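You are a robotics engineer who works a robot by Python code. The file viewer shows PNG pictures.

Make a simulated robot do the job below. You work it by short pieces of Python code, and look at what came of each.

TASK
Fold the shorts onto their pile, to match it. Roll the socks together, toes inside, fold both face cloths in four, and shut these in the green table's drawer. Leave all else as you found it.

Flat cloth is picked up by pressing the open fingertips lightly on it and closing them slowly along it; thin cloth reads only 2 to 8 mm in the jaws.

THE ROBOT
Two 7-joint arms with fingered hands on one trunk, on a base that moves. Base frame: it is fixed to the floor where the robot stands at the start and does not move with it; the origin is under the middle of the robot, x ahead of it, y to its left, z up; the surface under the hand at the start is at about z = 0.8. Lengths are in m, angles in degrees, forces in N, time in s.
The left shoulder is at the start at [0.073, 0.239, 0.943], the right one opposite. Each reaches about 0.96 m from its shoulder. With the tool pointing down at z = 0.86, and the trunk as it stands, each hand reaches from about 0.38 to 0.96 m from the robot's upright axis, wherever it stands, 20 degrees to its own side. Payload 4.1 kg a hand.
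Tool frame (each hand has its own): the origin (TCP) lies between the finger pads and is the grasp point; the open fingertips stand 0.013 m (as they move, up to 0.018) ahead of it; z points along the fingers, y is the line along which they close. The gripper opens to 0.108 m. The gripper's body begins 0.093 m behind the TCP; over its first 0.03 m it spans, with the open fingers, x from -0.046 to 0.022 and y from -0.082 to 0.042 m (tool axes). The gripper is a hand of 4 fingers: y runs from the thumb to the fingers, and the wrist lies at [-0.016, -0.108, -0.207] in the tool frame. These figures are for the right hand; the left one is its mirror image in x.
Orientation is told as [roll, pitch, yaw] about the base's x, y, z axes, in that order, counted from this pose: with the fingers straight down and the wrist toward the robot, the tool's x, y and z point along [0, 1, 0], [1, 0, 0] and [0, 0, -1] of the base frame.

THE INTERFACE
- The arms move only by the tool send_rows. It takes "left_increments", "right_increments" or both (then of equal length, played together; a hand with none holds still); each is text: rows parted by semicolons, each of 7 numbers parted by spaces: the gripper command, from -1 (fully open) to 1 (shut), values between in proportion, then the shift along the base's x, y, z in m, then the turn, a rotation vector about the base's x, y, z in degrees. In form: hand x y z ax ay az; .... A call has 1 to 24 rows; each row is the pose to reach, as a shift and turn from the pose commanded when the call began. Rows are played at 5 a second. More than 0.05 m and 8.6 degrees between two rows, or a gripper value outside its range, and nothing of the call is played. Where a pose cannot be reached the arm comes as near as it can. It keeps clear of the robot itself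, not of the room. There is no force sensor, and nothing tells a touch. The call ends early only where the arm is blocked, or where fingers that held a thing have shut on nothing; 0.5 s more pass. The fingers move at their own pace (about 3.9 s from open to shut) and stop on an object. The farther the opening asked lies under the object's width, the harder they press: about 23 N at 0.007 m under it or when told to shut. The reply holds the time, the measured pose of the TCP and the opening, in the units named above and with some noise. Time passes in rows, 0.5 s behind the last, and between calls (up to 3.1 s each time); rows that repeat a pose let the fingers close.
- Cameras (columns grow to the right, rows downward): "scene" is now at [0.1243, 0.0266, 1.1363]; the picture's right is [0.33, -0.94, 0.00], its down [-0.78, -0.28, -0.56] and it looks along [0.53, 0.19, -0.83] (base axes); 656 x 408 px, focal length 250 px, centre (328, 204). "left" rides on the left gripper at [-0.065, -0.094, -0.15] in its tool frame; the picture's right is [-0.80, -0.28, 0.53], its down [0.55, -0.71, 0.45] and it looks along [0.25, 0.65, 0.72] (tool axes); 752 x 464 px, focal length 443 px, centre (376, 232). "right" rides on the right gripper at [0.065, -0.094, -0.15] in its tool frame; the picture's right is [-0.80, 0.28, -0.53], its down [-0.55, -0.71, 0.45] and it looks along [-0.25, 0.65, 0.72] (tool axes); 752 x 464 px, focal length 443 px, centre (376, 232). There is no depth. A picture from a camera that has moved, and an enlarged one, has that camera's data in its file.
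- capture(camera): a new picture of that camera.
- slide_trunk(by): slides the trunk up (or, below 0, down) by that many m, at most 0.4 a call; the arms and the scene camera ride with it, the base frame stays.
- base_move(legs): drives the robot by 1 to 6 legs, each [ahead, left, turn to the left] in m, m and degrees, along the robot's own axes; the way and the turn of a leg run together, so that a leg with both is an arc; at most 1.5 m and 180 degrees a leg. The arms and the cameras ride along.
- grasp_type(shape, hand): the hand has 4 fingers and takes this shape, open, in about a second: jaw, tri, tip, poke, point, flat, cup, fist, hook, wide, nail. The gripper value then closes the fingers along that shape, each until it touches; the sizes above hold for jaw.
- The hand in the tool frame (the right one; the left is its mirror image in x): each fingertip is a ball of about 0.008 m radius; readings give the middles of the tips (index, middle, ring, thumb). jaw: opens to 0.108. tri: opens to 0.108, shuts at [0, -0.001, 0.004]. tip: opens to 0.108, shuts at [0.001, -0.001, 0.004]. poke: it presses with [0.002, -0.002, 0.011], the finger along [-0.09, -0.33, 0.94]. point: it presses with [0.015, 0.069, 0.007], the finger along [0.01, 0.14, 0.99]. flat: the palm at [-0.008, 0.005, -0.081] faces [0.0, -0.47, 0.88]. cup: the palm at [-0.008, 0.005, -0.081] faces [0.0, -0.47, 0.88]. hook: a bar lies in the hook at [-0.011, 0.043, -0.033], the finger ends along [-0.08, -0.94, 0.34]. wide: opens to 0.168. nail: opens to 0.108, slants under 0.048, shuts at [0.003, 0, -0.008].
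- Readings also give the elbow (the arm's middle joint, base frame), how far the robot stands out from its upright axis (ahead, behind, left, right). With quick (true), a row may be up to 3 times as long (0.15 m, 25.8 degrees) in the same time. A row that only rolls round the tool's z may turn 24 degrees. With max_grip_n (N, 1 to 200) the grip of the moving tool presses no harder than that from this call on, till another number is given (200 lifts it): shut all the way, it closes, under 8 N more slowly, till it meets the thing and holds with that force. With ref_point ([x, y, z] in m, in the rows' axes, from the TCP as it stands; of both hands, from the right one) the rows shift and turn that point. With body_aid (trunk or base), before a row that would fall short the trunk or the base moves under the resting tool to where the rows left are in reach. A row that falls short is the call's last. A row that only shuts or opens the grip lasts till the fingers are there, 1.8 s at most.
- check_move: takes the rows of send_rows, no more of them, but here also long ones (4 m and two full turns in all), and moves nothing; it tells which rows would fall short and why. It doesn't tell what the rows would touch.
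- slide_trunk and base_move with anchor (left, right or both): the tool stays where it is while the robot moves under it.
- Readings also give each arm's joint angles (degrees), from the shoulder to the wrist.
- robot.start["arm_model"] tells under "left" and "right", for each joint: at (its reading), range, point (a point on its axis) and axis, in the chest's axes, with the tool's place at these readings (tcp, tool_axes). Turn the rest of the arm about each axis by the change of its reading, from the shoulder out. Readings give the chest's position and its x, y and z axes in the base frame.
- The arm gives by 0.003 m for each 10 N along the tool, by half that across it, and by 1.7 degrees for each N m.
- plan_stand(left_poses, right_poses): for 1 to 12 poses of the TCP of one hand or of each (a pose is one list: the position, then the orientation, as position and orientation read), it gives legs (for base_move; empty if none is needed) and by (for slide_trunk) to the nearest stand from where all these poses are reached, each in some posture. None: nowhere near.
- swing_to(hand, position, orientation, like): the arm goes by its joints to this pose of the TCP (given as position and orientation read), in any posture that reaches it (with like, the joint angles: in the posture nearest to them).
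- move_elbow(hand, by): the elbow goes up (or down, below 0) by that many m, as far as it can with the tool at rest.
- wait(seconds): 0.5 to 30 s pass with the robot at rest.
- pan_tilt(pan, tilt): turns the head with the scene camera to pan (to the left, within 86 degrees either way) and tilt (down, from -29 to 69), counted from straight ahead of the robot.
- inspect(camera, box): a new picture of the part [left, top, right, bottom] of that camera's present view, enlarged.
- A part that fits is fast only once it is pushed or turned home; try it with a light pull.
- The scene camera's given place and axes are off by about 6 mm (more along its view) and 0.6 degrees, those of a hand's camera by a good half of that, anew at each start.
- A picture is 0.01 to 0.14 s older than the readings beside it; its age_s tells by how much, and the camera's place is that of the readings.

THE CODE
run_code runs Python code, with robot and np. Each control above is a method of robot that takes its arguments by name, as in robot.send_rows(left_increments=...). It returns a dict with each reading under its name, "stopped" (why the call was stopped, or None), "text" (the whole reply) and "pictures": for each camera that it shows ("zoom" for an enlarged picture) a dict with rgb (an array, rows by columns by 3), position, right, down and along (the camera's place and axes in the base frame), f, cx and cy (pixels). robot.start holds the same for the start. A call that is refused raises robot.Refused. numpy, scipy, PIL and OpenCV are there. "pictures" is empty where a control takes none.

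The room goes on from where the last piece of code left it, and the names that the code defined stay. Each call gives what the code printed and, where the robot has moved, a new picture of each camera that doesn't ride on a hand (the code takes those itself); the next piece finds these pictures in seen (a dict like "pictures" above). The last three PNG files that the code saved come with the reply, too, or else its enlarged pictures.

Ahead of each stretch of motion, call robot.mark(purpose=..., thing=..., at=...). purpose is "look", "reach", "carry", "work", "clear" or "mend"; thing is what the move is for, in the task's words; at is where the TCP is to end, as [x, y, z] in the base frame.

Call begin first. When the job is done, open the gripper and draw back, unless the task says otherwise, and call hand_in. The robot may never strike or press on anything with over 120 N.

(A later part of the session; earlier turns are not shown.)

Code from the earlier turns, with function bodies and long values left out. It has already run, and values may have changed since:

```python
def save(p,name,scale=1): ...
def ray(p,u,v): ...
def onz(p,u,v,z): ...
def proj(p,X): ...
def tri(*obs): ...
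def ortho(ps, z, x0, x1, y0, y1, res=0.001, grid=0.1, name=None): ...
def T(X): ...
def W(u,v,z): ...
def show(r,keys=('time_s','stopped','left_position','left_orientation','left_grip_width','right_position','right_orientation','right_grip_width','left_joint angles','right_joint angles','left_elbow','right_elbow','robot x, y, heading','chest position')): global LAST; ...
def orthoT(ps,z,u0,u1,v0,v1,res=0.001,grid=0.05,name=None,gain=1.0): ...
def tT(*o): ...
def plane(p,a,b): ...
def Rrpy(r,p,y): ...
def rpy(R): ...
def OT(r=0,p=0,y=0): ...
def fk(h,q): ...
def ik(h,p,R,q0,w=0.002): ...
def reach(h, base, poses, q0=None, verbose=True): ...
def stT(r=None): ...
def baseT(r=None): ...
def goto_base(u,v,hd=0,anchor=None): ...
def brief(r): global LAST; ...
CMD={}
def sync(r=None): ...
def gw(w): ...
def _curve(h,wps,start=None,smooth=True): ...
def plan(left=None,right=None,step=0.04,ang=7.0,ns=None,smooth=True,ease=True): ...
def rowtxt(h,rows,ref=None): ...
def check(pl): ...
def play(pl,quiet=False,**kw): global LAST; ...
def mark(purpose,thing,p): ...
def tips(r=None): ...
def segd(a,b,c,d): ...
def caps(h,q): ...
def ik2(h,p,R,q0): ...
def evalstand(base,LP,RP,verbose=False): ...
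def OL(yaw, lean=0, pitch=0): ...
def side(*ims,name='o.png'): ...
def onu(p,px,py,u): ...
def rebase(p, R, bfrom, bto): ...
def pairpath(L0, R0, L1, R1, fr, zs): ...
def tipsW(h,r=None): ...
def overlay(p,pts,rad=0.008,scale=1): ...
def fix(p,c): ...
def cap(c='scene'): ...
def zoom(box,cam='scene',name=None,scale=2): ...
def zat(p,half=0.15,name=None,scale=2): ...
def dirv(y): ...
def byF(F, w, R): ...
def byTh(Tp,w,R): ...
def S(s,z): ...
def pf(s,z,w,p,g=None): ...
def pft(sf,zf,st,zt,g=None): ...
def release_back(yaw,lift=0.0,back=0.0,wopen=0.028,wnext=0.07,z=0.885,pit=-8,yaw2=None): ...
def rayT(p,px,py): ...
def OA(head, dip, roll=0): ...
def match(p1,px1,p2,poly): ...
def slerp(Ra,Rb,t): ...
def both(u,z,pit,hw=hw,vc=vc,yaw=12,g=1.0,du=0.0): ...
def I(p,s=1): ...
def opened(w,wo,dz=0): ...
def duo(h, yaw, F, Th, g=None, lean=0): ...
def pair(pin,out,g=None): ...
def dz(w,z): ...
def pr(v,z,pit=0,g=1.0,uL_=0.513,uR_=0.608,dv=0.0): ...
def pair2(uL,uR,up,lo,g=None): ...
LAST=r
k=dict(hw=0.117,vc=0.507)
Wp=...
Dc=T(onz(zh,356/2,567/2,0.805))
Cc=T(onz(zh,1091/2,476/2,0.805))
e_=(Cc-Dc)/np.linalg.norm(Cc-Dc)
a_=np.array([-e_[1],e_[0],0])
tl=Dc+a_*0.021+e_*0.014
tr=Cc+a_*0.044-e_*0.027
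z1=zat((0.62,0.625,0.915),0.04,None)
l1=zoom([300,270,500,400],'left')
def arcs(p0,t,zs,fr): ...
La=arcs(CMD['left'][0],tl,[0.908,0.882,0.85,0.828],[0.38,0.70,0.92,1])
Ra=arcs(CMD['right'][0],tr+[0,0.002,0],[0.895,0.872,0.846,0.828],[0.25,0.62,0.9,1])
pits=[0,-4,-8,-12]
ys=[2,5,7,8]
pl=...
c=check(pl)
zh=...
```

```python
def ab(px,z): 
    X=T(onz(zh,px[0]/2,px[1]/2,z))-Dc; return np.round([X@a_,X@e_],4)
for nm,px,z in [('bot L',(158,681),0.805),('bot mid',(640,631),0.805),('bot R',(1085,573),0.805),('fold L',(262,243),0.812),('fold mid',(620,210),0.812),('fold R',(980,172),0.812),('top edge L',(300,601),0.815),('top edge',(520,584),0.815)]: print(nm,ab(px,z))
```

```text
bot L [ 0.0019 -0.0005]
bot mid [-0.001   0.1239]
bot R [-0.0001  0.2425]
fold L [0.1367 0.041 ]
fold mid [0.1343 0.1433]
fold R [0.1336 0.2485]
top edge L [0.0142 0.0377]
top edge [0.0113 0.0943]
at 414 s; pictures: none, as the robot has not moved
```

```python
aL=(CMD['left'][0]-a_*0.011+[0,0,-0.002],CMD['left'][1],1.0); aR=(CMD['right'][0]+[0,0,-0.002],CMD['right'][1],1.0)
def pairP(PL,PR,zp,out,zo,g=None):
    # pins of the left fingers and the right thumb; the outer digits stand `out` beyond them
    aa=(PR-PL)[:2]; aa=aa/np.linalg.norm(aa); hd=np.degrees(np.arctan2(aa[1],aa[0])); n=dirv(hd+90)
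    return (duo('left',hd-90,np.r_[PL[:2],zp],np.r_[(PL+n*out)[:2],zo],g),duo('right',hd+90,np.r_[(PR+n*out)[:2],zo],np.r_[PR[:2],zp],g))
PL=Dc+a_*0.024+e_*0.046; PR=Dc+a_*0.117+e_*0.046
hov=pairP(PL,PR,0.852,0.062,0.849)
Lw=[aL,opened(aL,0.032,0.002),opened(aL,0.045,0.036),((0.49,0.61,0.872),OL(-45,0,-3),gw(0.046)),hov[0]]
Rw=[aR,opened(aR,0.034,0.002),opened(aR,0.046,0.040),((0.585,0.44,0.88),OL(62,0,-5),gw(0.046)),hov[1]]
pl=plan(left=Lw,right=Rw,ns=[1,6,3,5,5],ang=8)
c=check(pl); print(c['text'][:200])
b=baseT(); print([float(evalstand((b[0],b[1],b[2],1.27),[x_[:2]],[y_[:2]])[1]) for x_,y_ in list(zip(pl['left'],pl['right']))[9:]])
PL2=PL-e_*0.058; PR2=PR-e_*0.051
SS=[pairP(PL2,PR2,0.815,o,z) for o,z in [(0.062,0.813),(0.059,0.787),(0.034,0.785),(0.031,0.80),(0.025,0.814)]]
print(PL2,PR2,evalstand((b[0],b[1],b[2],1.27),[s[0][:2] for s in SS],[s[1][:2] for s in SS],True))
```

```text
check (21 rows): every row is in reach
left fingertips at the last pose, as now bent (base frame): [[0.634, 0.437, 0.851], [0.656, 0.436, 0.852], [0.672, 0.438, 0.855], [0.644, 0.449, 0.853]]
right fingertips at the last pose, as now bent (base frame): [[0.723, 0.44, 0.85], [0.748, 0.439, 0.85], [0.764, 0.43, 0.854], [0.735, 0.429, 0.853]]
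every row is in reach
left fingertips at the last pose, as now bent (base frame): [[0.634, 0.437, 0.851], [0.656, 0.436, 0.852], [0.672, 0.438, 0.855], [0.644, 0.449, 0.853]]
right fingertips at the l
[0.103, 0.127, 0.154, 0.161, 0.151, 0.138, 0.123, 0.103, 0.078, 0.052, 0.03, 0.011]
left [0.5  0.66 0.82] [ 32.  39. -44. 103.  73. -65. -38.] e 0.000 elbow [0.24 0.98 1.03]
right [0.59 0.66 0.82] [ 58.   6. -54.  58.  75. -63. -46.] e 0.000 elbow [0.35 0.35 1.08]
left [0.5  0.66 0.8 ] [ 20.  30. -22.  93.  90. -68. -65.] e 0.000 elbow [0.18 0.95 0.97]
right [0.59 0.66 0.8 ] [ 67.  -9. -59.  35.  63. -72. -43.] e 0.000 elbow [0.34 0.46 1.12]
left [0.5  0.65 0.8 ] [ 17.  19.  -7.  83.  98. -79. -80.] e 0.000 elbow [0.16 0.9  0.93]
right [0.59 0.65 0.8 ] [ 77. -16. -93.  21.  90. -69. -41.] e 0.018 elbow [0.33 0.51 1.15]
left [0.5  0.64 0.81] [ 19.  24. -16.  94.  84. -74. -64.] e 0.000 elbow [0.17 0.92 0.95]
right [0.59 0.65 0.81] [  80.  -21. -144.    3.  163.  -65.  -62.] e 0.005 elbow [0.31 0.52 1.14]
left [0.5  0.64 0.82] [ 28.  31. -35. 102.  67. -73. -40.] e 0.000 elbow [0.22 0.94 0.99]
right [0.59 0.64 0.82] [  79.  -12. -117.    3.  163.  -65.  -81.] e 0.033 elbow [0.34 0.48 1.15]
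[0.5017 0.6259 0.805 ] [0.5947 0.632  0.805 ] (np.float64(0.033), np.float64(0.005), -22)
at 414 s; pictures: scene
```

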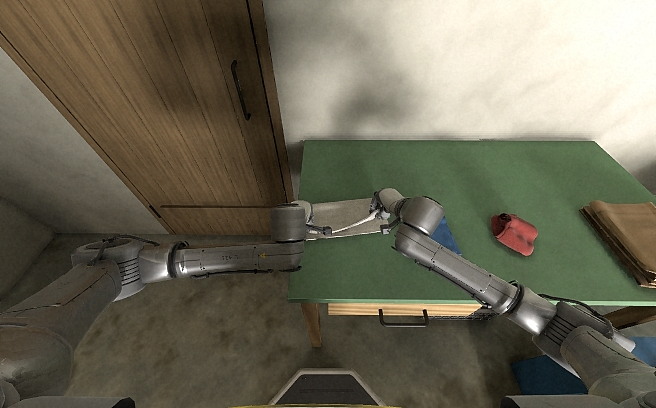

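```python
sh=np.array([0.04,0.035,0])
def shf(w): return (w[0]-sh+[0,0,0.006],w[1],w[2])
Lw[-2]=((0.475,0.59,0.875),OL(-45,0,-3),gw(0.046)); Lw[-1]=shf(hov[0]); Rw[-2]=((0.56,0.43,0.885),OL(62,0,-5),gw(0.046)); Rw[-1]=shf(hov[1])
pl=plan(left=Lw,right=Rw,ns=[1,6,3,5,5],ang=8)
c=check(pl); print(c['text'][:60])
print([float(evalstand((b[0],b[1],b[2],1.27),[x_[:2]],[y_[:2]])[1]) for x_,y_ in list(zip(pl['left'],pl['right']))[9:]])
if 'every row' in c['text']:
    mark('reach','white face cloth',hov[0][0])
    r=play(pl)
    r=goto_base(b[0]+sh[0],b[1]+sh[1],0); brief(r); sync()
    zh=zat((0.56,0.48,0.81),0.11,'a.png',2); lh=cap('left'); rh=cap('right'); side(I(lh),I(rh))
```

```text
check (21 rows): every row is in reach
left fingertips at the last pose, as now bent (base frame): [[0.586, 0.414, 0.857], [0.608, 0.413, 0.858], [0.624, 0.415, 0.861], [0.596, 0.426, 0.859]]
right fingertips at the last pose, as now bent (base frame): [[0.675, 0.417, 0.856], [0.701, 0.415, 0.856], [0.717, 0.407, 0.86], [0.687, 0.406, 0.859]]
every row is in reach
left fingertips at the last pose, as n
[0.103, 0.126, 0.151, 0.155, 0.141, 0.126, 0.11, 0.09, 0.066, 0.042, 0.025, 0.011]
t 418.9 stopped None base [-0.063  0.545 -0.4  ] chest z 1.2704
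  left [0.4656 0.5655 0.8605] [  0.1  -2.7 -81.8] w 0.0453 q [  71.   47. -101.  114.   57.  -23.   14.] elb [0.35 0.97 1.22]
  right [0.5581 0.5771 0.8598] [ 0.1  2.8 98.2] w 0.0431 q [ 63.  28. -70.  84.  89. -57. -39.] elb [0.37 0.22 1.14]
  err {'left': array([0.0002, 0.0011, 0.    ]), 'right': array([ 0.0006, -0.0002, -0.0007])}
t 420.5 stopped None base [-0.024  0.58   0.2  ] chest z 1.2704
  left [0.5048 0.6051 0.8613] [  0.   -2.9 -81.4] w 0.0453 q [  71.   48. -101.  114.   57.  -22.   14.] elb [0.39 1.01 1.22]
  right [0.5975 0.6171 0.8602] [ 0.1  2.8 98.7] w 0.0431 q [ 63.  28. -70.  84.  89. -57. -39.] elb [0.41 0.26 1.14]
at 420 s; pictures: scene, a.png, o.png
```

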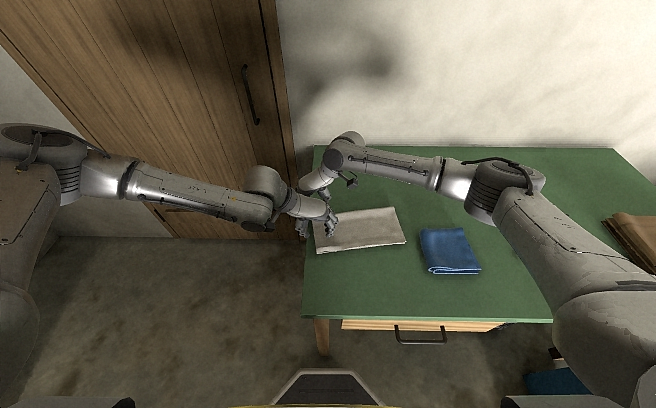

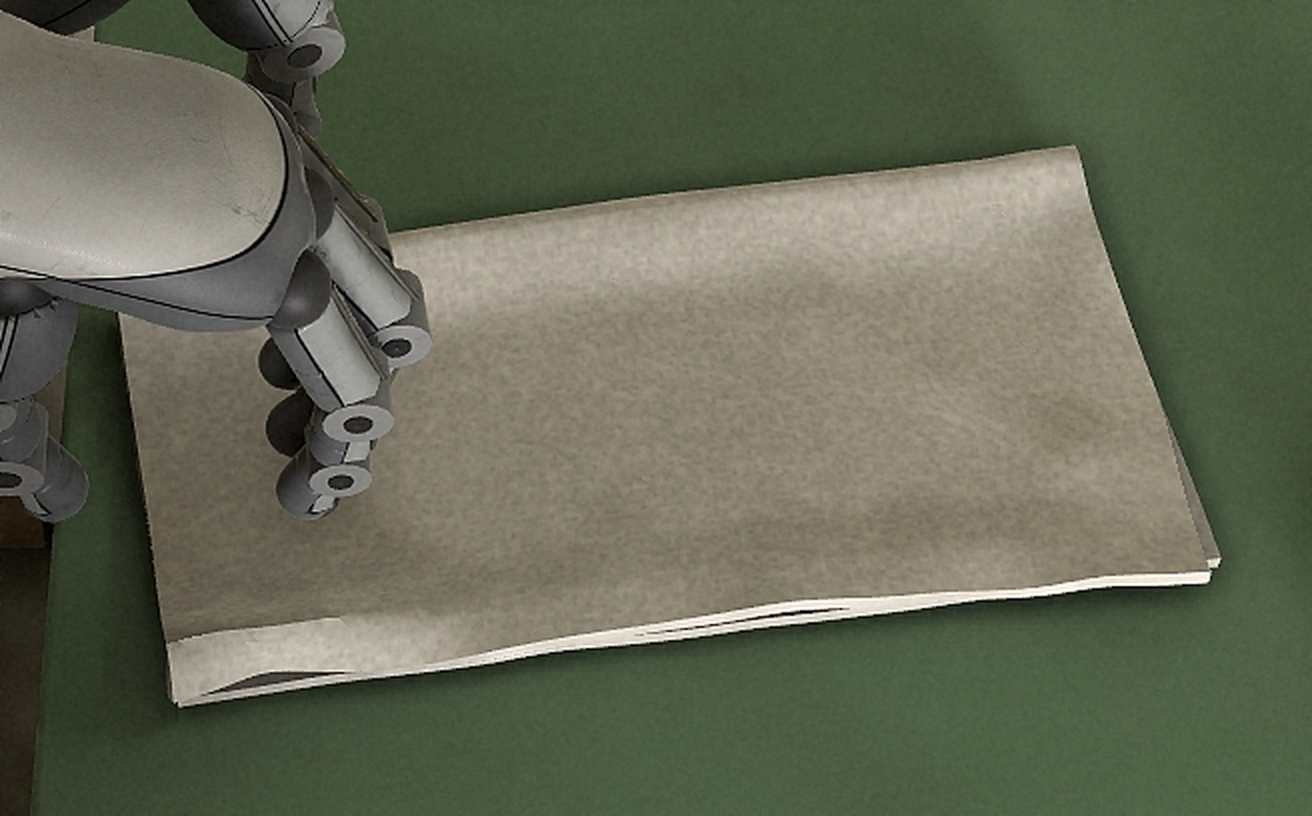

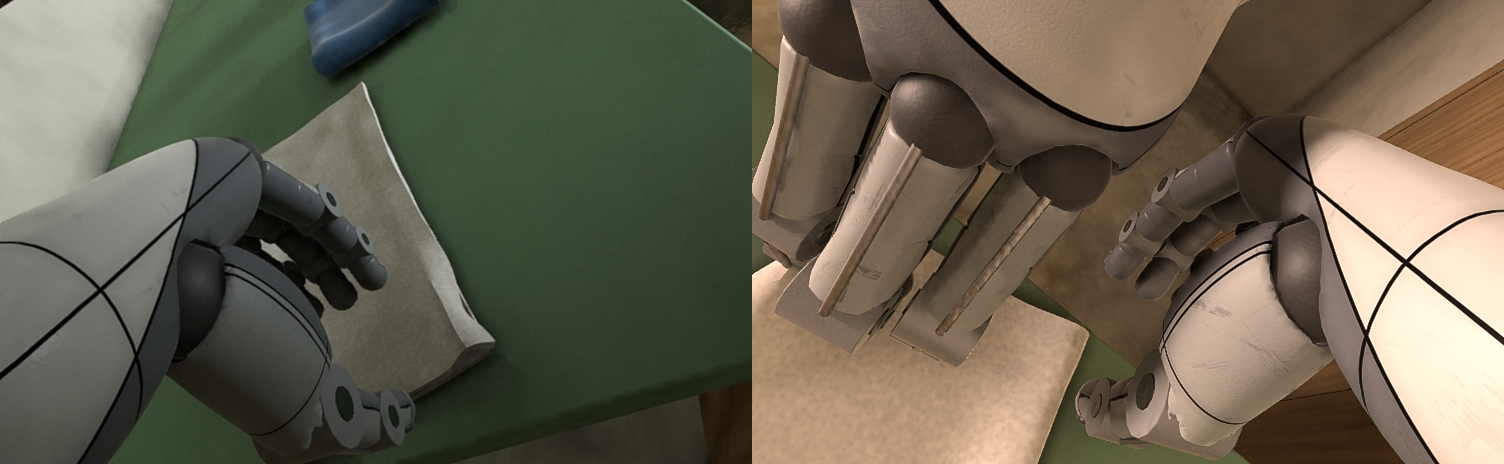

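```python
NL=T(onz(zh,178/2,703/2,0.804)); FL=T(onz(rh,335,330,0.812)); NR=T(onz(zh,1214/2,568/2,0.807)); FR=T(onz(zh,1077/2,148/2,0.814)); print(NL,FL,NR,FR,T(onz(zh,32/2,810/2,0.8)),T(onz(zh,76/2,320/2,0.8)),T(onz(lh,494,343,0.804)))
PL=NL+a_*0.024+e_*0.046; PR=FL-a_*0.014+e_*0.046; PL[2]=PR[2]=0; print(PL,PR,np.linalg.norm(PL-PR))
PL2=PL-e_*((0.626-PL[1])/0.99); PR2=PR-e_*((0.631-PR[1])/0.99); print(PL2,PR2)
def dzp(w,zl,zr): return (dz(w[0],zl),dz(w[1],zr))
Q=[dzp(pairP(PL,PR,0.815,0.062,0.813),-0.001,-0.0015),dzp(pairP(PL2,PR2,0.815,0.062,0.813),-0.001,-0.0015),pairP(PL2,PR2,0.815,0.059,0.787),pairP(PL2,PR2,0.815,0.034,0.785),pairP(PL2,PR2,0.816,0.031,0.80),pairP(PL2,PR2,0.8185,0.025,0.814),pairP(PL2,PR2,0.821,0.023,0.817,1.0)]
pl=plan(left=[s[0] for s in Q],right=[s[1] for s in Q],smooth=False,ns=[3,4,3,4,2,2,2],ang=8.3)
c=check(pl); print(c['text'][:200])
```

```text
[0.4748 0.6092 0.804 ] [0.5987 0.6306 0.812 ] [0.5138 0.3392 0.807 ] [0.6497 0.3537 0.814 ] [0.447  0.6449 0.8   ] [0.5972 0.6416 0.8   ] [0.4696 0.6016 0.804 ]
[0.505 0.567 0.   ] [0.5912 0.5831 0.    ] 0.08777808800301001
[0.4966 0.626  0.    ] [0.5845 0.631  0.    ]
check (21 rows): every row is in reach
left fingertips at the last pose, as now bent (base frame): [[0.633, 0.455, 0.824], [0.65, 0.451, 0.824], [0.668, 0.448, 0.828], [0.656, 0.512, 0.814]]
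right fingertips at the last pose, as now bent (base frame): [[0.729, 0.496, 0.814], [0.747, 0.494, 0.814], [0.766, 0.49, 0.818], [0.729, 0.435, 0.826]]
every row is in reach
left fingertips at the last pose, as now bent (base frame): [[0.633, 0.455, 0.824], [0.65, 0.451, 0.824], [0.668, 0.448, 0.828], [0.656, 0.512, 0.814]]
right fingertips at the la
at 420 s; pictures: scene
```

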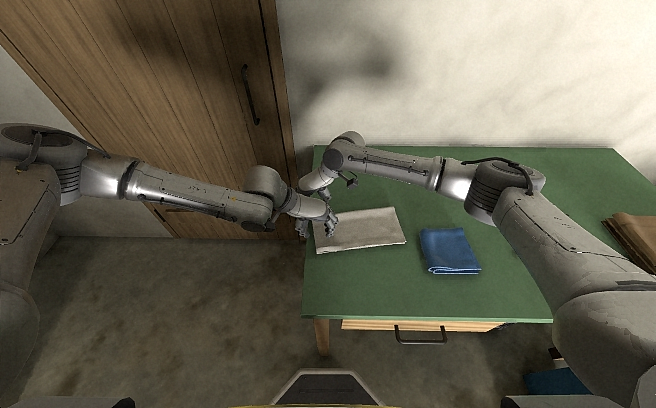

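```python
PL=PL-a_*0.004; PL2=PL2-a_*0.004
Q=[dzp(pairP(PL,PR,0.815,0.062,0.813),-0.001,-0.0015),dzp(pairP(PL2,PR2,0.815,0.062,0.813),-0.001,-0.0015),pairP(PL2,PR2,0.815,0.059,0.787),pairP(PL2,PR2,0.815,0.034,0.785),pairP(PL2,PR2,0.816,0.031,0.80),pairP(PL2,PR2,0.8185,0.025,0.814),pairP(PL2,PR2,0.821,0.023,0.817,1.0)]
pl=plan(left=[s[0] for s in Q],right=[s[1] for s in Q],smooth=False,ns=[3,4,3,4,2,2,2],ang=8.3)
mark('reach','white face cloth',Q[-1][0][0])
r=play(pl,max_grip_n=200)
zh=zat((0.55,0.52,0.81),0.11,'a.png',2); lh=cap('left'); rh=cap('right'); side(I(lh),I(rh)); tips()
```

```text
t 425.8 stopped None base [-0.025  0.58   0.1  ] chest z 1.271
  left [0.4927 0.6364 0.8227] [ -0.2 -10.  -86.8] w 0.0074 q [  73.   49. -111.  111.   71.   -4.   -6.] elb [0.39 1.02 1.23]
  right [0.5837 0.6433 0.823 ] [-0.1  9.9 93.5] w 0.0 q [ 64.  22. -76.  83.  78. -56. -25.] elb [0.41 0.29 1.13]
  err {'left': array([ 0.0008, -0.0012, -0.0002]), 'right': array([-0.    ,  0.0002,  0.0001])}
left tool [[-0.0093, 0.0121, 0.0035], [0.0103, 0.0107, 0.0041], [0.0267, 0.0064, 0.001], [-0.0023, -0.0047, 0.0011]] 
   z [0.8134 0.8125 0.8147 0.8128]
right tool [[0.0091, 0.004, 0.0051], [-0.0091, 0.0046, 0.0057], [-0.0274, 0.0, 0.0003], [0.0001, -0.0123, 0.0042]] 
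   z [0.8093 0.8086 0.8148 0.813 ]
at 426 s; pictures: scene, a.png, o.png
```

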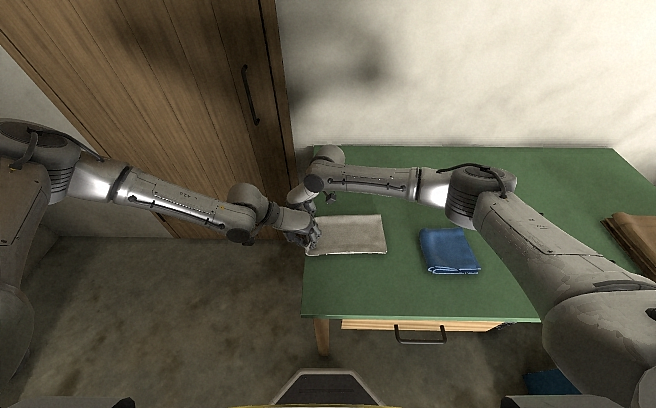

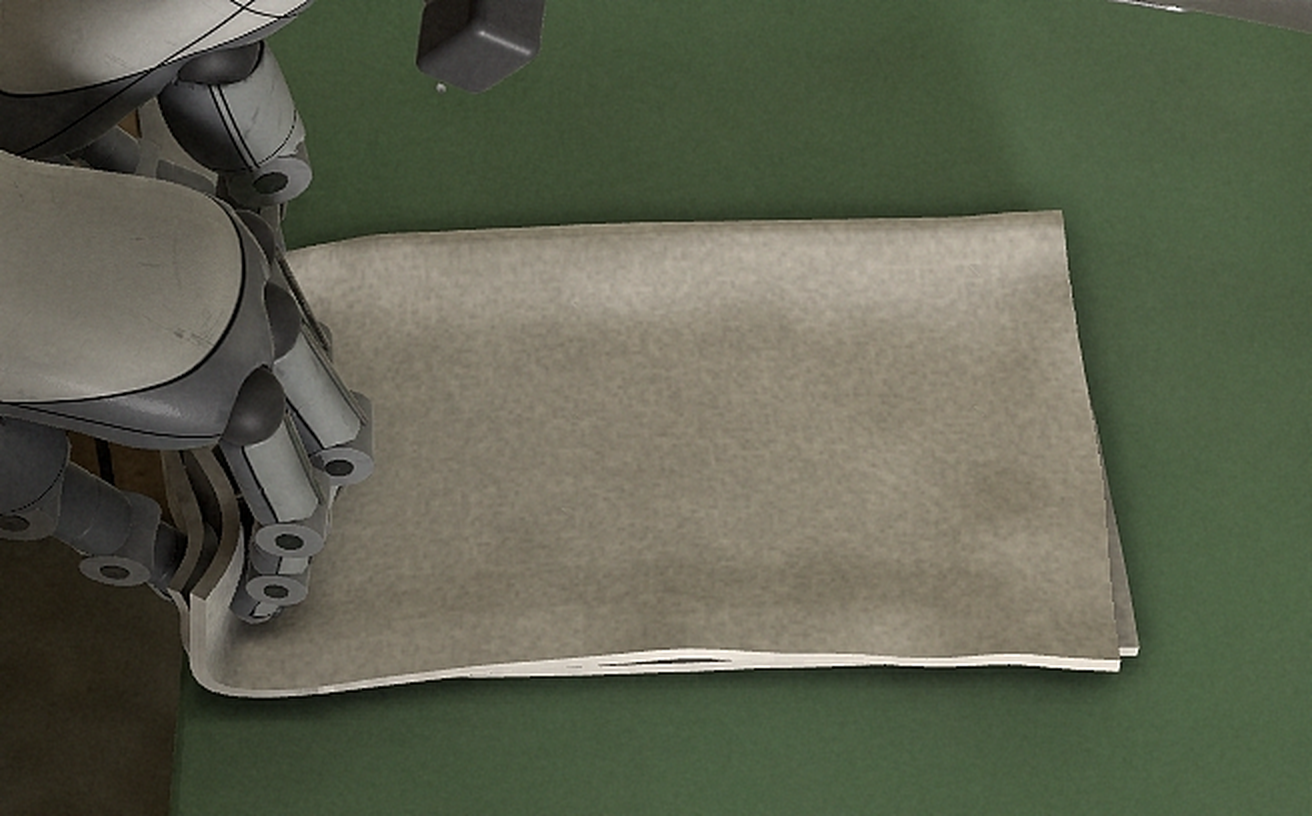

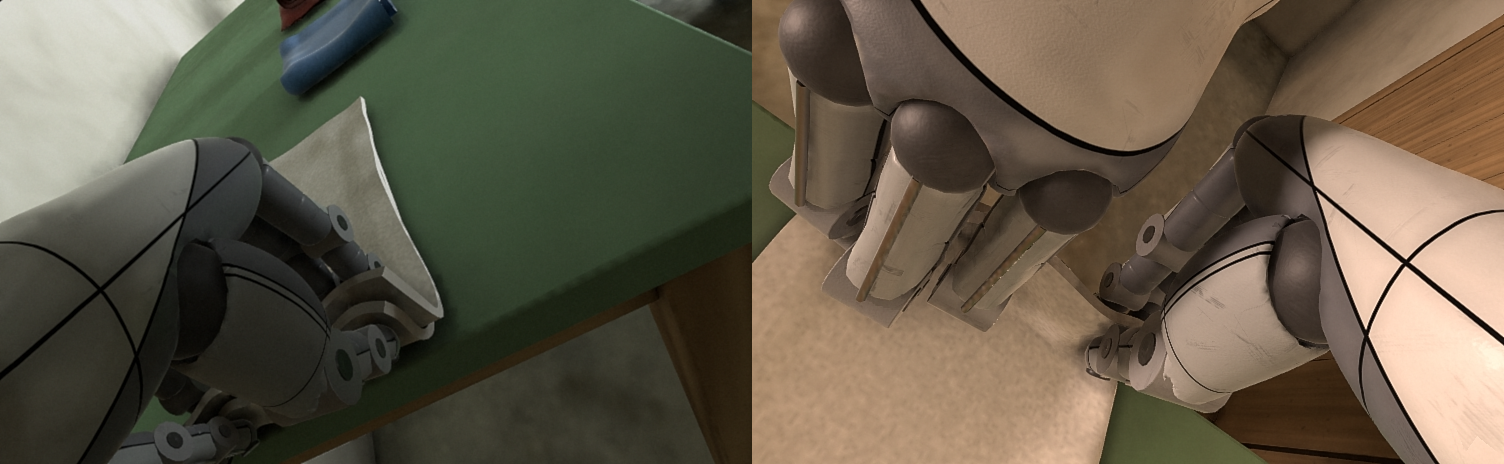

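```python
NR=T(onz(zh,1129/2,655/2,0.807)); FR=T(onz(zh,1062/2,212/2,0.814)); print(NR,FR)
print(tT((zh,198/2,598/2),(lh,383,268)),tT((zh,178/2,592/2),(lh,388,303)))
hd=3.0; n=dirv(hd+90); aa=dirv(hd)
tL=NR+aa*0.023+n*0.027; tR=FR-aa*0.019+n*0.026; print(tL,tR,np.linalg.norm((tL-tR)[:2]))
L0=CMD['left'][0]; R0=CMD['right'][0]
fr=[0.05,0.22,0.47,0.72,0.90,0.985,1.0]; zs=[0.855,0.893,0.910,0.899,0.872,0.846,0.834]; pits=[6,0,-5,-13,-22,-28,-30]
Lw=[(np.r_[(L0+(tL-L0)*f)[:2],z],OL(hd-90,0,-p),1.0) for f,z,p in zip(fr,zs,pits)]
Rw=[(np.r_[(R0+(tR-R0)*f)[:2],z],OL(hd+90,0,p),1.0) for f,z,p in zip(fr,zs,pits)]
pl=plan(left=Lw,right=Rw,step=0.024)
c=check(pl); print(c['text'][:200])
```

```text
[0.4793 0.4026 0.807 ] [0.6162 0.4025 0.814 ]
(array([0.4664, 0.6371, 0.854 ]), [array([-0.2,  2.3]), array([-3.1,  0.4])]) (array([0.4732, 0.6431, 0.8437]), [array([-0.3,  3.6]), array([-4.8,  0.6])])
[0.5008 0.4307 0.807 ] [0.5959 0.4275 0.814 ] 0.09510106308662264
check (13 rows): every row is in reach
left fingertips at the last pose, as now bent (base frame): [[0.585, 0.277, 0.825], [0.605, 0.273, 0.825], [0.622, 0.271, 0.829], [0.596, 0.287, 0.835]]
right fingertips at the last pose, as now bent (base frame): [[0.68, 0.263, 0.832], [0.697, 0.26, 0.832], [0.714, 0.25, 0.833], [0.685, 0.246, 0.824]]
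every row is in reach
left fingertips at the last pose, as now bent (base frame): [[0.585, 0.277, 0.825], [0.605, 0.273, 0.825], [0.622, 0.271, 0.829], [0.596, 0.287, 0.835]]
right fingertips at the l
at 426 s; pictures: scene
```

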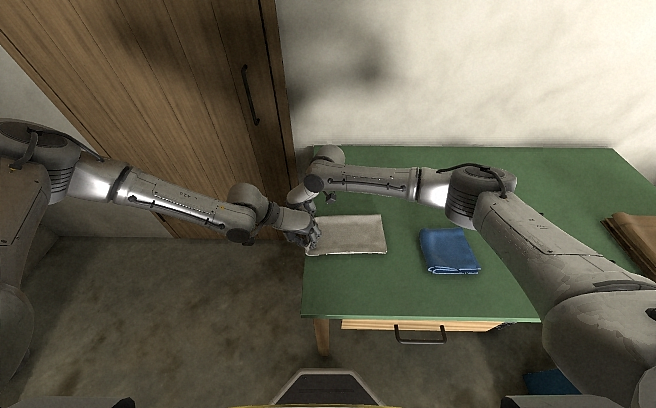

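```python
tL[0]=0.5025; tR[0]=0.5945
Lw=[(np.r_[(L0+(tL-L0)*f)[:2],z],OL(hd-90,0,-p),1.0) for f,z,p in zip(fr,zs,pits)]
Rw=[(np.r_[(R0+(tR-R0)*f)[:2],z],OL(hd+90,0,p),1.0) for f,z,p in zip(fr,zs,pits)]
pl=plan(left=Lw,right=Rw,step=0.022)
mark('work','white face cloth',Lw[-1][0])
r=play(pl)
zh=zat((0.54,0.47,0.82),0.085,'a.png',2); lh=cap('left'); rh=cap('right'); side(I(lh),I(rh)); tips()
```

```text
t 429.2 stopped None base [-0.025  0.58   0.1  ] chest z 1.2728
  left [0.5019 0.4262 0.8332] [ -0.1  30.2 -87. ] w 0.0012 q [  88.    4. -105.   79.   89.  -52.    7.] elb [0.43 0.71 1.24]
  right [0.5945 0.4258 0.834 ] [ -0.1 -30.3  93. ] w 0.0 q [ 39.  42. -42.  73. 124. -66. -86.] elb [0.31 0.13 1.07]
  err {'left': array([-0.0006, -0.0046, -0.0008]), 'right': array([ 0.    , -0.0017,  0.    ])}
left tool [[-0.0081, 0.0115, 0.0054], [0.0098, 0.0083, 0.004], [0.0284, 0.0042, 0.0012], [-0.0017, -0.0048, 0.0026]] 
   z [0.8148 0.8176 0.822  0.8254]
right tool [[0.0087, 0.0064, 0.0058], [-0.0071, 0.007, 0.0057], [-0.0271, -0.0002, -0.0002], [-0.0001, -0.0108, 0.0037]] 
   z [0.8242 0.8246 0.8261 0.8174]
at 429 s; pictures: scene, a.png, o.png
```

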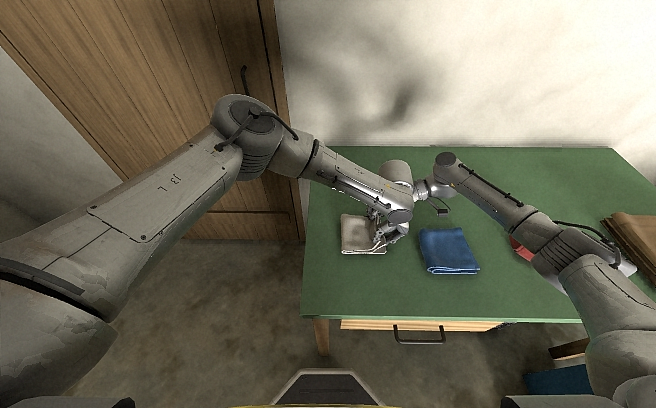

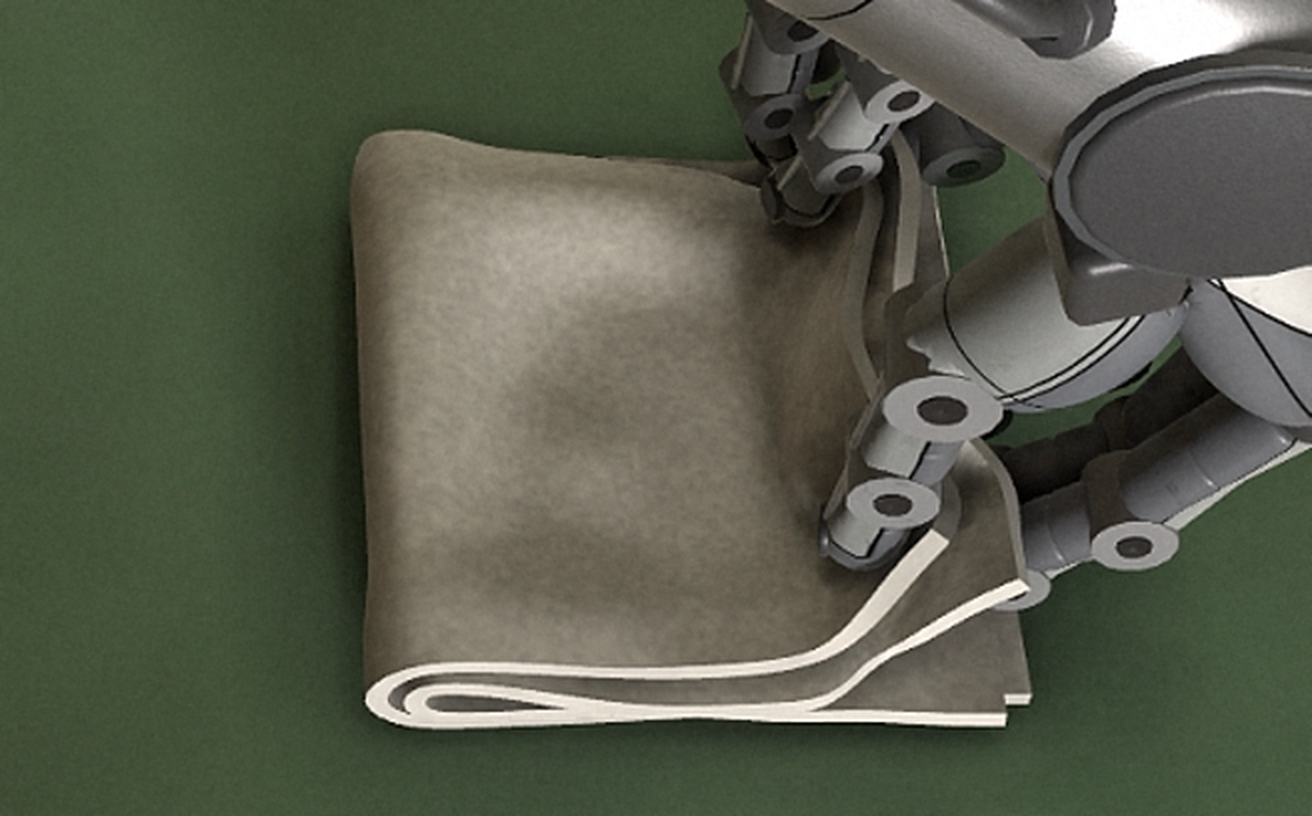

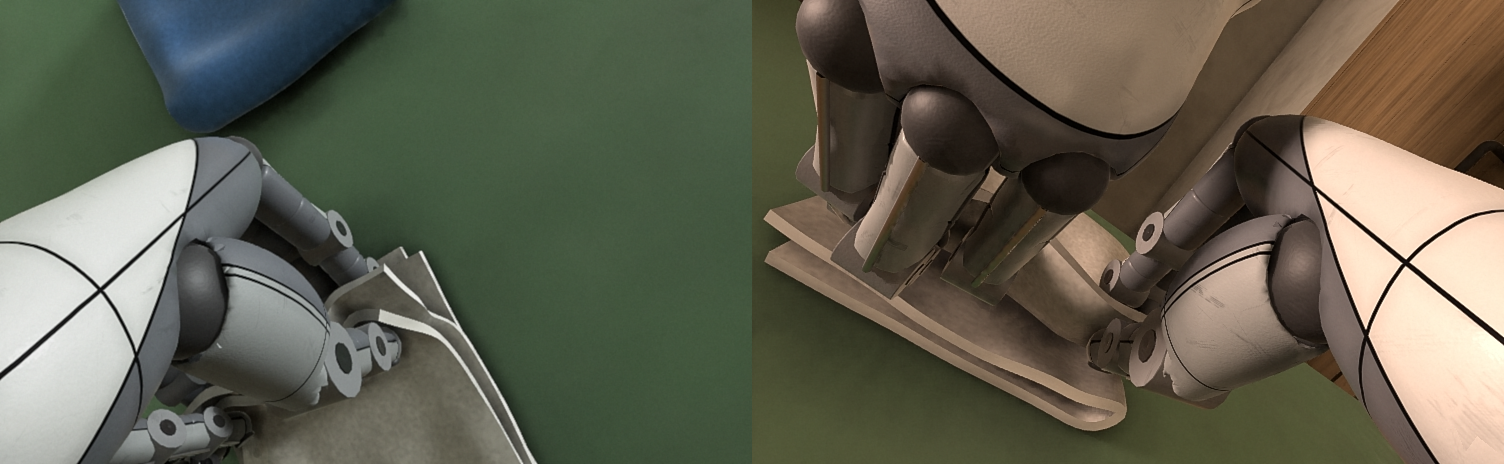

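```python
def pair3(up,lo):
    return duo('left',hd-90,(0.5025+(0.43-lo[0])*0.052,*lo),(0.5025+(0.43-up[0])*0.052,*up)),duo('right',hd+90,(0.5945+(0.43-up[0])*0.052,*up),(0.5945+(0.43-lo[0])*0.052,*lo))
Q=[pair3((0.436,0.835),(0.389,0.826)),pair3((0.427,0.838),(0.374,0.831)),pair3((0.427,0.876),(0.370,0.873))]
Lw=[q[0] for q in Q]+[((0.51,0.66,0.98),OL(-80,0,0),gw(0.05))]
Rw=[q[1] for q in Q]+[((0.52,0.31,0.95),OL(30,0,-15),gw(0.036))]
pl=plan(left=Lw,right=Rw,ns=[6,2,2,4],ang=8,step=0.045)
c=check(pl); print(c['text'][:200])
b=baseT(); print([float(evalstand((b[0],b[1],b[2],1.27),[x_[:2]],[y_[:2]])[1]) for x_,y_ in list(zip(pl['left'],pl['right']))[8:]])
for x_,y_ in list(zip(pl['left'],pl['right']))[9:14]: print(np.round(x_[0],3),np.round(y_[0],3),np.round(rpy(y_[1])))
```

```text
check (22 rows): every row is in reach
left fingertips at the last pose, as now bent (base frame): [[0.657, 0.491, 0.975], [0.674, 0.491, 0.976], [0.694, 0.494, 0.979], [0.665, 0.506, 0.978]]
right fingertips at the last pose, as now bent (base frame): [[0.588, 0.172, 0.946], [0.593, 0.157, 0.946], [0.59, 0.136, 0.95], [0.574, 0.161, 0.944]]
every row is in reach
left fingertips at the last pose, as now bent (base frame): [[0.657, 0.491, 0.975], [0.674, 0.491, 0.976], [0.694, 0.494, 0.979], [0.665, 0.506, 0.978]]
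right fingertips at the l
[0.012, 0.012, 0.012, 0.012, 0.012, 0.014, 0.021, 0.029, 0.048, 0.077, 0.117, 0.165, 0.22, 0.281]
[0.504 0.4   0.84 ] [0.596 0.4   0.84 ] [ 0. -7. 93.]
[0.504 0.399 0.855] [0.596 0.399 0.856] [-0. -5. 93.]
[0.504 0.398 0.875] [0.596 0.399 0.876] [ 0. -3. 93.]
[0.504 0.4   0.889] [0.596 0.397 0.887] [-0. -4. 88.]
[0.504 0.408 0.902] [0.593 0.393 0.898] [-1. -5. 82.]
at 429 s; pictures: scene
```

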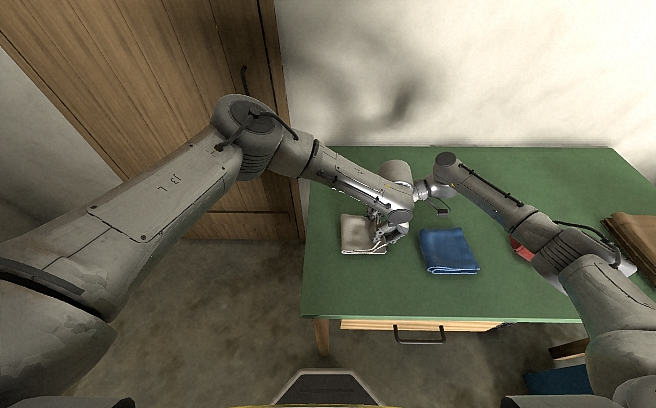

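```python
mark('clear','white face cloth',Lw[-1][0])
r=play(pl)
zh=zat((0.54,0.47,0.82),0.085,'a.png',1.5); zd=zat((0.27,0.32,0.73),0.10,'b.png',1.5)
print(LAST['stands out'])
```

```text
t 435.0 stopped None base [-0.025  0.58   0.2  ] chest z 1.27
  left [0.5092 0.6587 0.9798] [ -0.3   0.  -80.1] w 0.0484 q [  87.   60. -102.  125.   80.  -26.    4.] elb [0.37 1.05 1.34]
  right [0.519  0.3097 0.9506] [  0.2 -14.8  30.2] w 0.0375 q [ 12.  69. -36. 132.  29. -42.  39.] elb [ 0.13 -0.01  1.13]
  err {'left': array([-0.0008, -0.0013, -0.0002]), 'right': array([-0.001 , -0.0003,  0.0006])}
[0.6, 0.29, 0.54, 0.67]
at 435 s; pictures: scene, a.png, b.png
```

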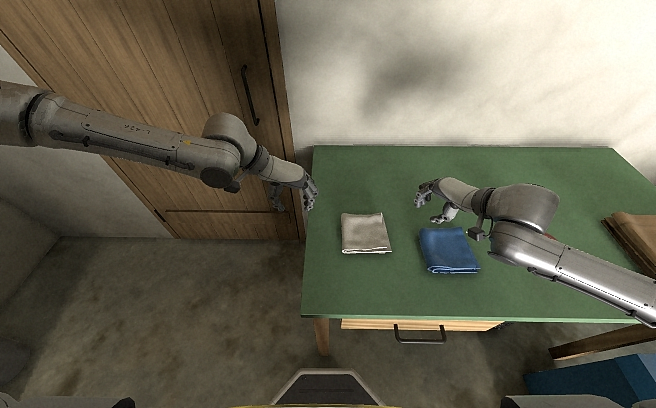

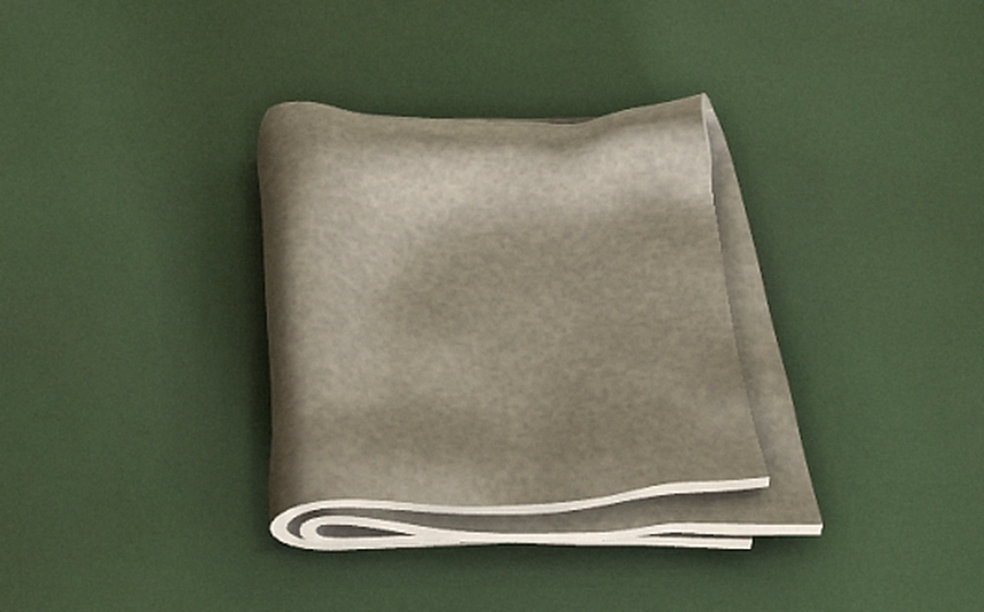

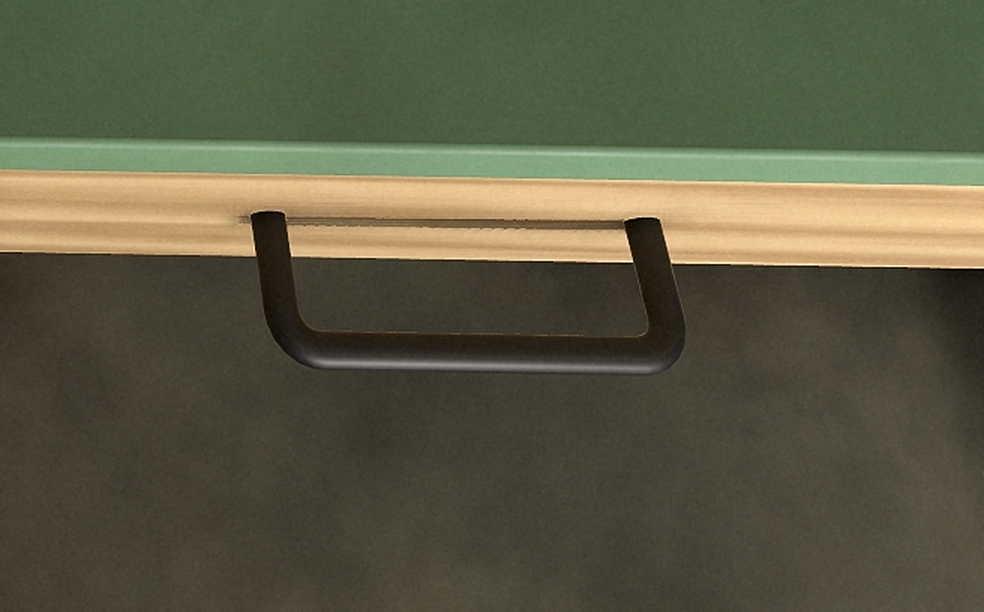

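```python
mark('reach','drawer',(0.25,0.322,0.725))
r=goto_base(-0.225,0.57,0); brief(r); sync()
zd2=zat((0.27,0.32,0.73),0.10,'b.png',1.5)
```

```text
t 437.2 stopped None base [-0.223  0.57   0.4  ] chest z 1.27
  left [0.3111 0.6489 0.9795] [ -0.1   0.1 -80.1] w 0.0484 q [  87.   60. -102.  125.   80.  -26.    4.] elb [0.17 1.04 1.34]
  right [0.3204 0.2993 0.9503] [  0.1 -15.   29.7] w 0.0375 q [ 12.  69. -36. 132.  28. -42.  40.] elb [-0.07 -0.02  1.12]
at 437 s; pictures: scene, b.png
```

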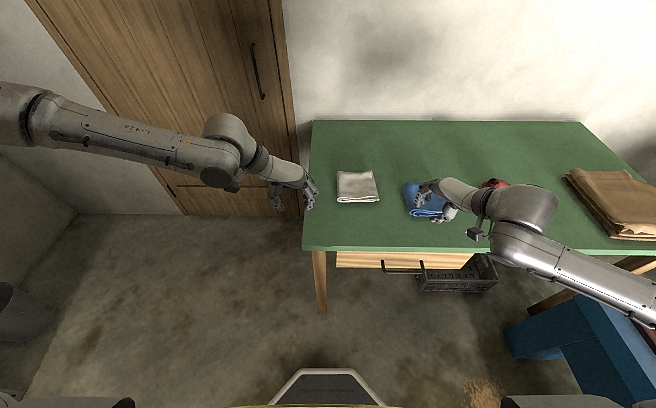

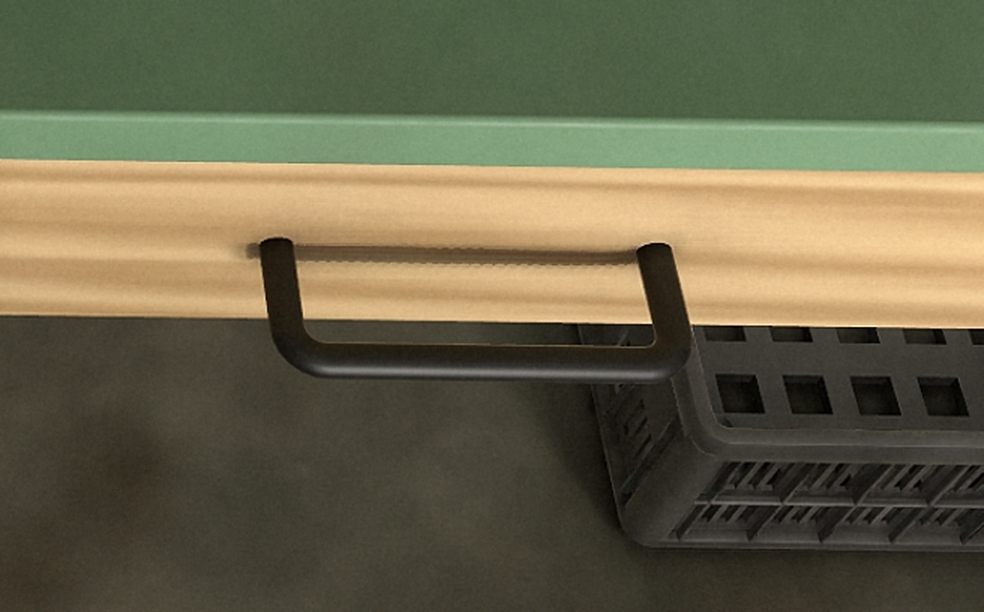

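```python
s=1.5
print('post L',tT((zd,268/s,216/s),(zd2,277/s,244/s))); print('post R',tT((zd,642/s,222/s),(zd2,654/s,249/s)))
print('bar',match(zd,(480/s,352.5/s),zd2,np.array([(330,360),(650,365)])/s))
print('bend R',tT((zd,664/s,352/s),(zd2,672/s,361/s))); print('bend L',tT((zd,298/s,343/s),(zd2,303/s,353/s)))
print('table edge',match(zd,(480/s,146/s),zd2,np.array([(0,113),(983,123)])/s))
print('face bottom',match(zd,(480/s,260/s),zd2,np.array([(0,316),(983,328)])/s))
for px in [(0,140),(983,153)]: print(np.round(T(onz(zd,px[0]/s,px[1]/s,0.8)),4))
RD=OL(0,0,-35); H=np.array([0.252,0.322,0.725])
pl=plan(right=[(H+[-0.035,0,0.06],RD,gw(0.036)),(H,RD,None),(H+[-0.24,0,0],RD,None)]); c=check(pl); print(c['text'][:300])
```

```text
post L (array([0.3029, 0.3841, 0.7095]), [array([ 0.7, -0.2]), array([-0.6,  0.1])])
post R (array([0.3015, 0.2551, 0.7095]), [array([ 0.8, -0.2]), array([-0.6,  0.1])])
bar (array([0.2616, 0.3199, 0.7063]), np.float64(0.52), array([322.9885, 241.6092]))
bend R (array([0.2619, 0.2581, 0.707 ]), [array([ 1.3, -0.3]), array([-1.2,  0.2])])
bend L (array([0.2638, 0.3805, 0.7081]), [array([ 0.7, -0.2]), array([-0.5,  0.1])])
table edge (array([0.3011, 0.3371, 0.7985]), np.float64(0.71), array([316.3678,  78.5517]))
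face bottom (array([0.304 , 0.2907, 0.6465]), np.float64(6.77), array([338.9655, 214.8046]))
[0.3018 0.4873 0.8   ]
[0.2992 0.1821 0.8   ]
check (22 rows): every row is in reach
right fingertips at the last pose, as now bent (base frame): [[0.121, 0.31, 0.736], [0.117, 0.291, 0.736], [0.11, 0.274, 0.74], [0.077, 0.31, 0.707]]
every row is in reach
right fingertips at the last pose, as now bent (base frame): [[0.121, 0.31, 0.736], [0.117, 0.291, 0.736], [0.11, 0.274, 0.74], [0.077, 0.31, 0.707]]
at 437 s; pictures: scene
```

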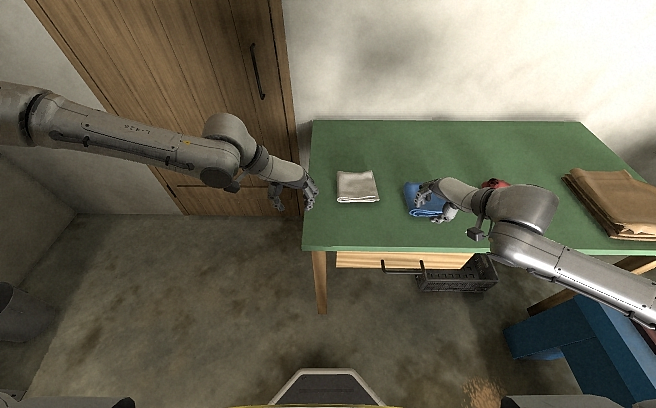

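```python
RD=OL(0,0,-30); Hb=np.array([0.262,0.325,0.707]); H=Hb+RD[:,2]*0.005
pl=plan(right=[((0.245,0.315,0.87),OL(12,0,-24),gw(0.034)),(H-RD[:,2]*0.045,RD,gw(0.032))],step=0.04); c=check(pl); print(c['text'][:60])
if 'every row' in c['text']:
    r=play(pl)
    rh=cap('right'); overlay(rh,[W(0.262,v,0.707) for v in (0.27,0.30,0.325,0.35,0.37)]+[W(0.302,0.384,0.7095),W(0.3015,0.255,0.7095)],rad=0.006,scale=1.8).save('r.png'); tips()
```

```text
check (7 rows): every row is in reach
right fingertips at the last pose, as now bent (base frame): [[0.344, 0.252, 0.75], [0.34, 0.233, 0.751], [0.334, 0.216, 0.755], [0.298, 0.253, 0.726]]
every row is in reach
right fingertips at the last pose, as 
t 439.7 stopped None base [-0.223  0.57   0.4  ] chest z 1.27
  left [0.3105 0.6499 0.9798] [  0.    0.  -80.1] w 0.0484 q [  87.   60. -102.  125.   80.  -26.    4.] elb [0.17 1.04 1.34]
  right [0.242  0.3249 0.7422] [ -0.1 -29.9   0.2] w 0.0325 q [-24.  12. -19. 105. -44. -19.  52.] elb [-0.29  0.27  0.91]
  err {'right': array([-0.    , -0.0001,  0.0006])}
left tool [[-0.0087, 0.032, 0.0031], [0.0088, 0.033, 0.0053], [0.0275, 0.0333, 0.0], [0.0033, -0.0329, 0.0032]] 
   z [0.9687 0.9665 0.9718 0.9686]
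right tool [[0.009, 0.0244, 0.0036], [-0.0099, 0.0235, 0.0041], [-0.0287, 0.0248, -0.0002], [-0.0017, -0.0241, 0.0039]] 
   z [0.7432 0.7424 0.7468 0.7188]
at 440 s; pictures: scene, r.png
```

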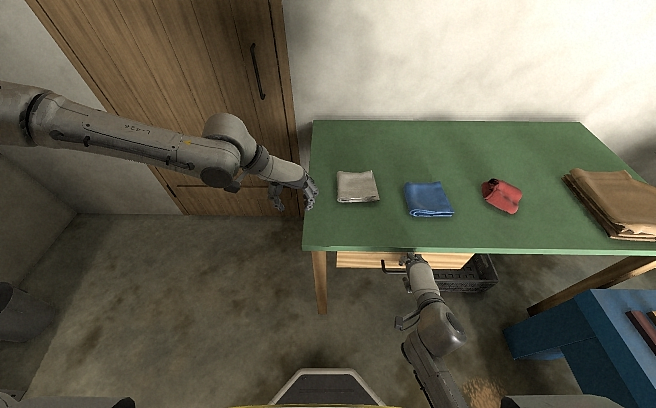

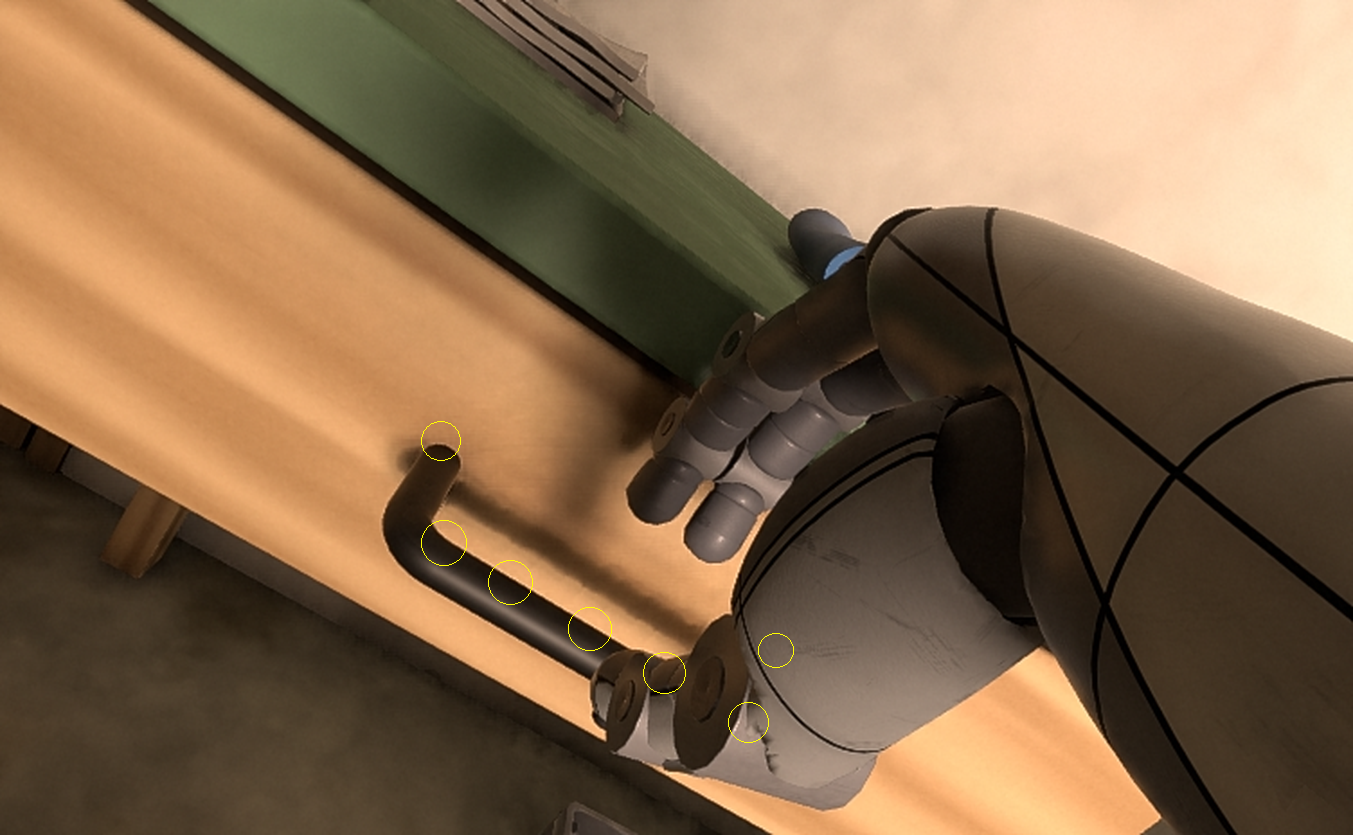

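```python
m1=match(rh,(520/1.8,613/1.8),zd,np.array([(330,350),(650,355)])/s); m2=match(rh,(520/1.8,613/1.8),zd2,np.array([(330,360),(650,365)])/s); print(m1,m2)
Hb=np.array([(m1[0][0]+m2[0][0])/2,0.325,(m1[0][2]+m2[0][2])/2]); H=Hb+RD[:,2]*0.004; print(Hb,H)
pl=plan(right=[(H,RD,gw(0.03)),(H,RD,gw(0.008)),(H,RD,1.0)],ns=[3,4,1],smooth=False)
r=play(pl,max_grip_n=200); tips()
save(cap('right'),'r.png',1.2)
```

```text
(array([0.2632, 0.3424, 0.6995]), np.float64(0.54), array([271.4943, 234.1379])) (array([0.266 , 0.3422, 0.6974]), np.float64(2.38), array([271.4943, 240.8046]))
[0.2646 0.325  0.6985] [0.2666 0.325  0.695 ]
t 447.5 stopped None base [-0.223  0.57   0.4  ] chest z 1.2699
  left [0.3108 0.6495 0.9797] [ -0.1   0.1 -80.1] w 0.0484 q [  87.   60. -102.  125.   80.  -26.    4.] elb [0.17 1.04 1.34]
  right [0.2668 0.3245 0.6916] [ -0.2 -30.    0.2] w 0.0121 q [-20.   4. -12.  92. -48.  -8.  50.] elb [-0.26  0.31  0.9 ]
  err {'right': array([ 0.0002, -0.0005, -0.0034])}
left tool [[-0.0087, 0.032, 0.0031], [0.0088, 0.033, 0.0053], [0.0275, 0.0333, 0.0], [0.0033, -0.0329, 0.0032]] 
   z [0.9686 0.9663 0.9716 0.9686]
right tool [[0.0087, 0.0053, 0.001], [-0.0107, 0.0028, -0.0004], [-0.028, 0.0056, 0.0002], [0.0024, -0.0053, -0.0035]] 
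   z [0.6854 0.6854 0.6863 0.684 ]
at 448 s; pictures: scene, r.png
```

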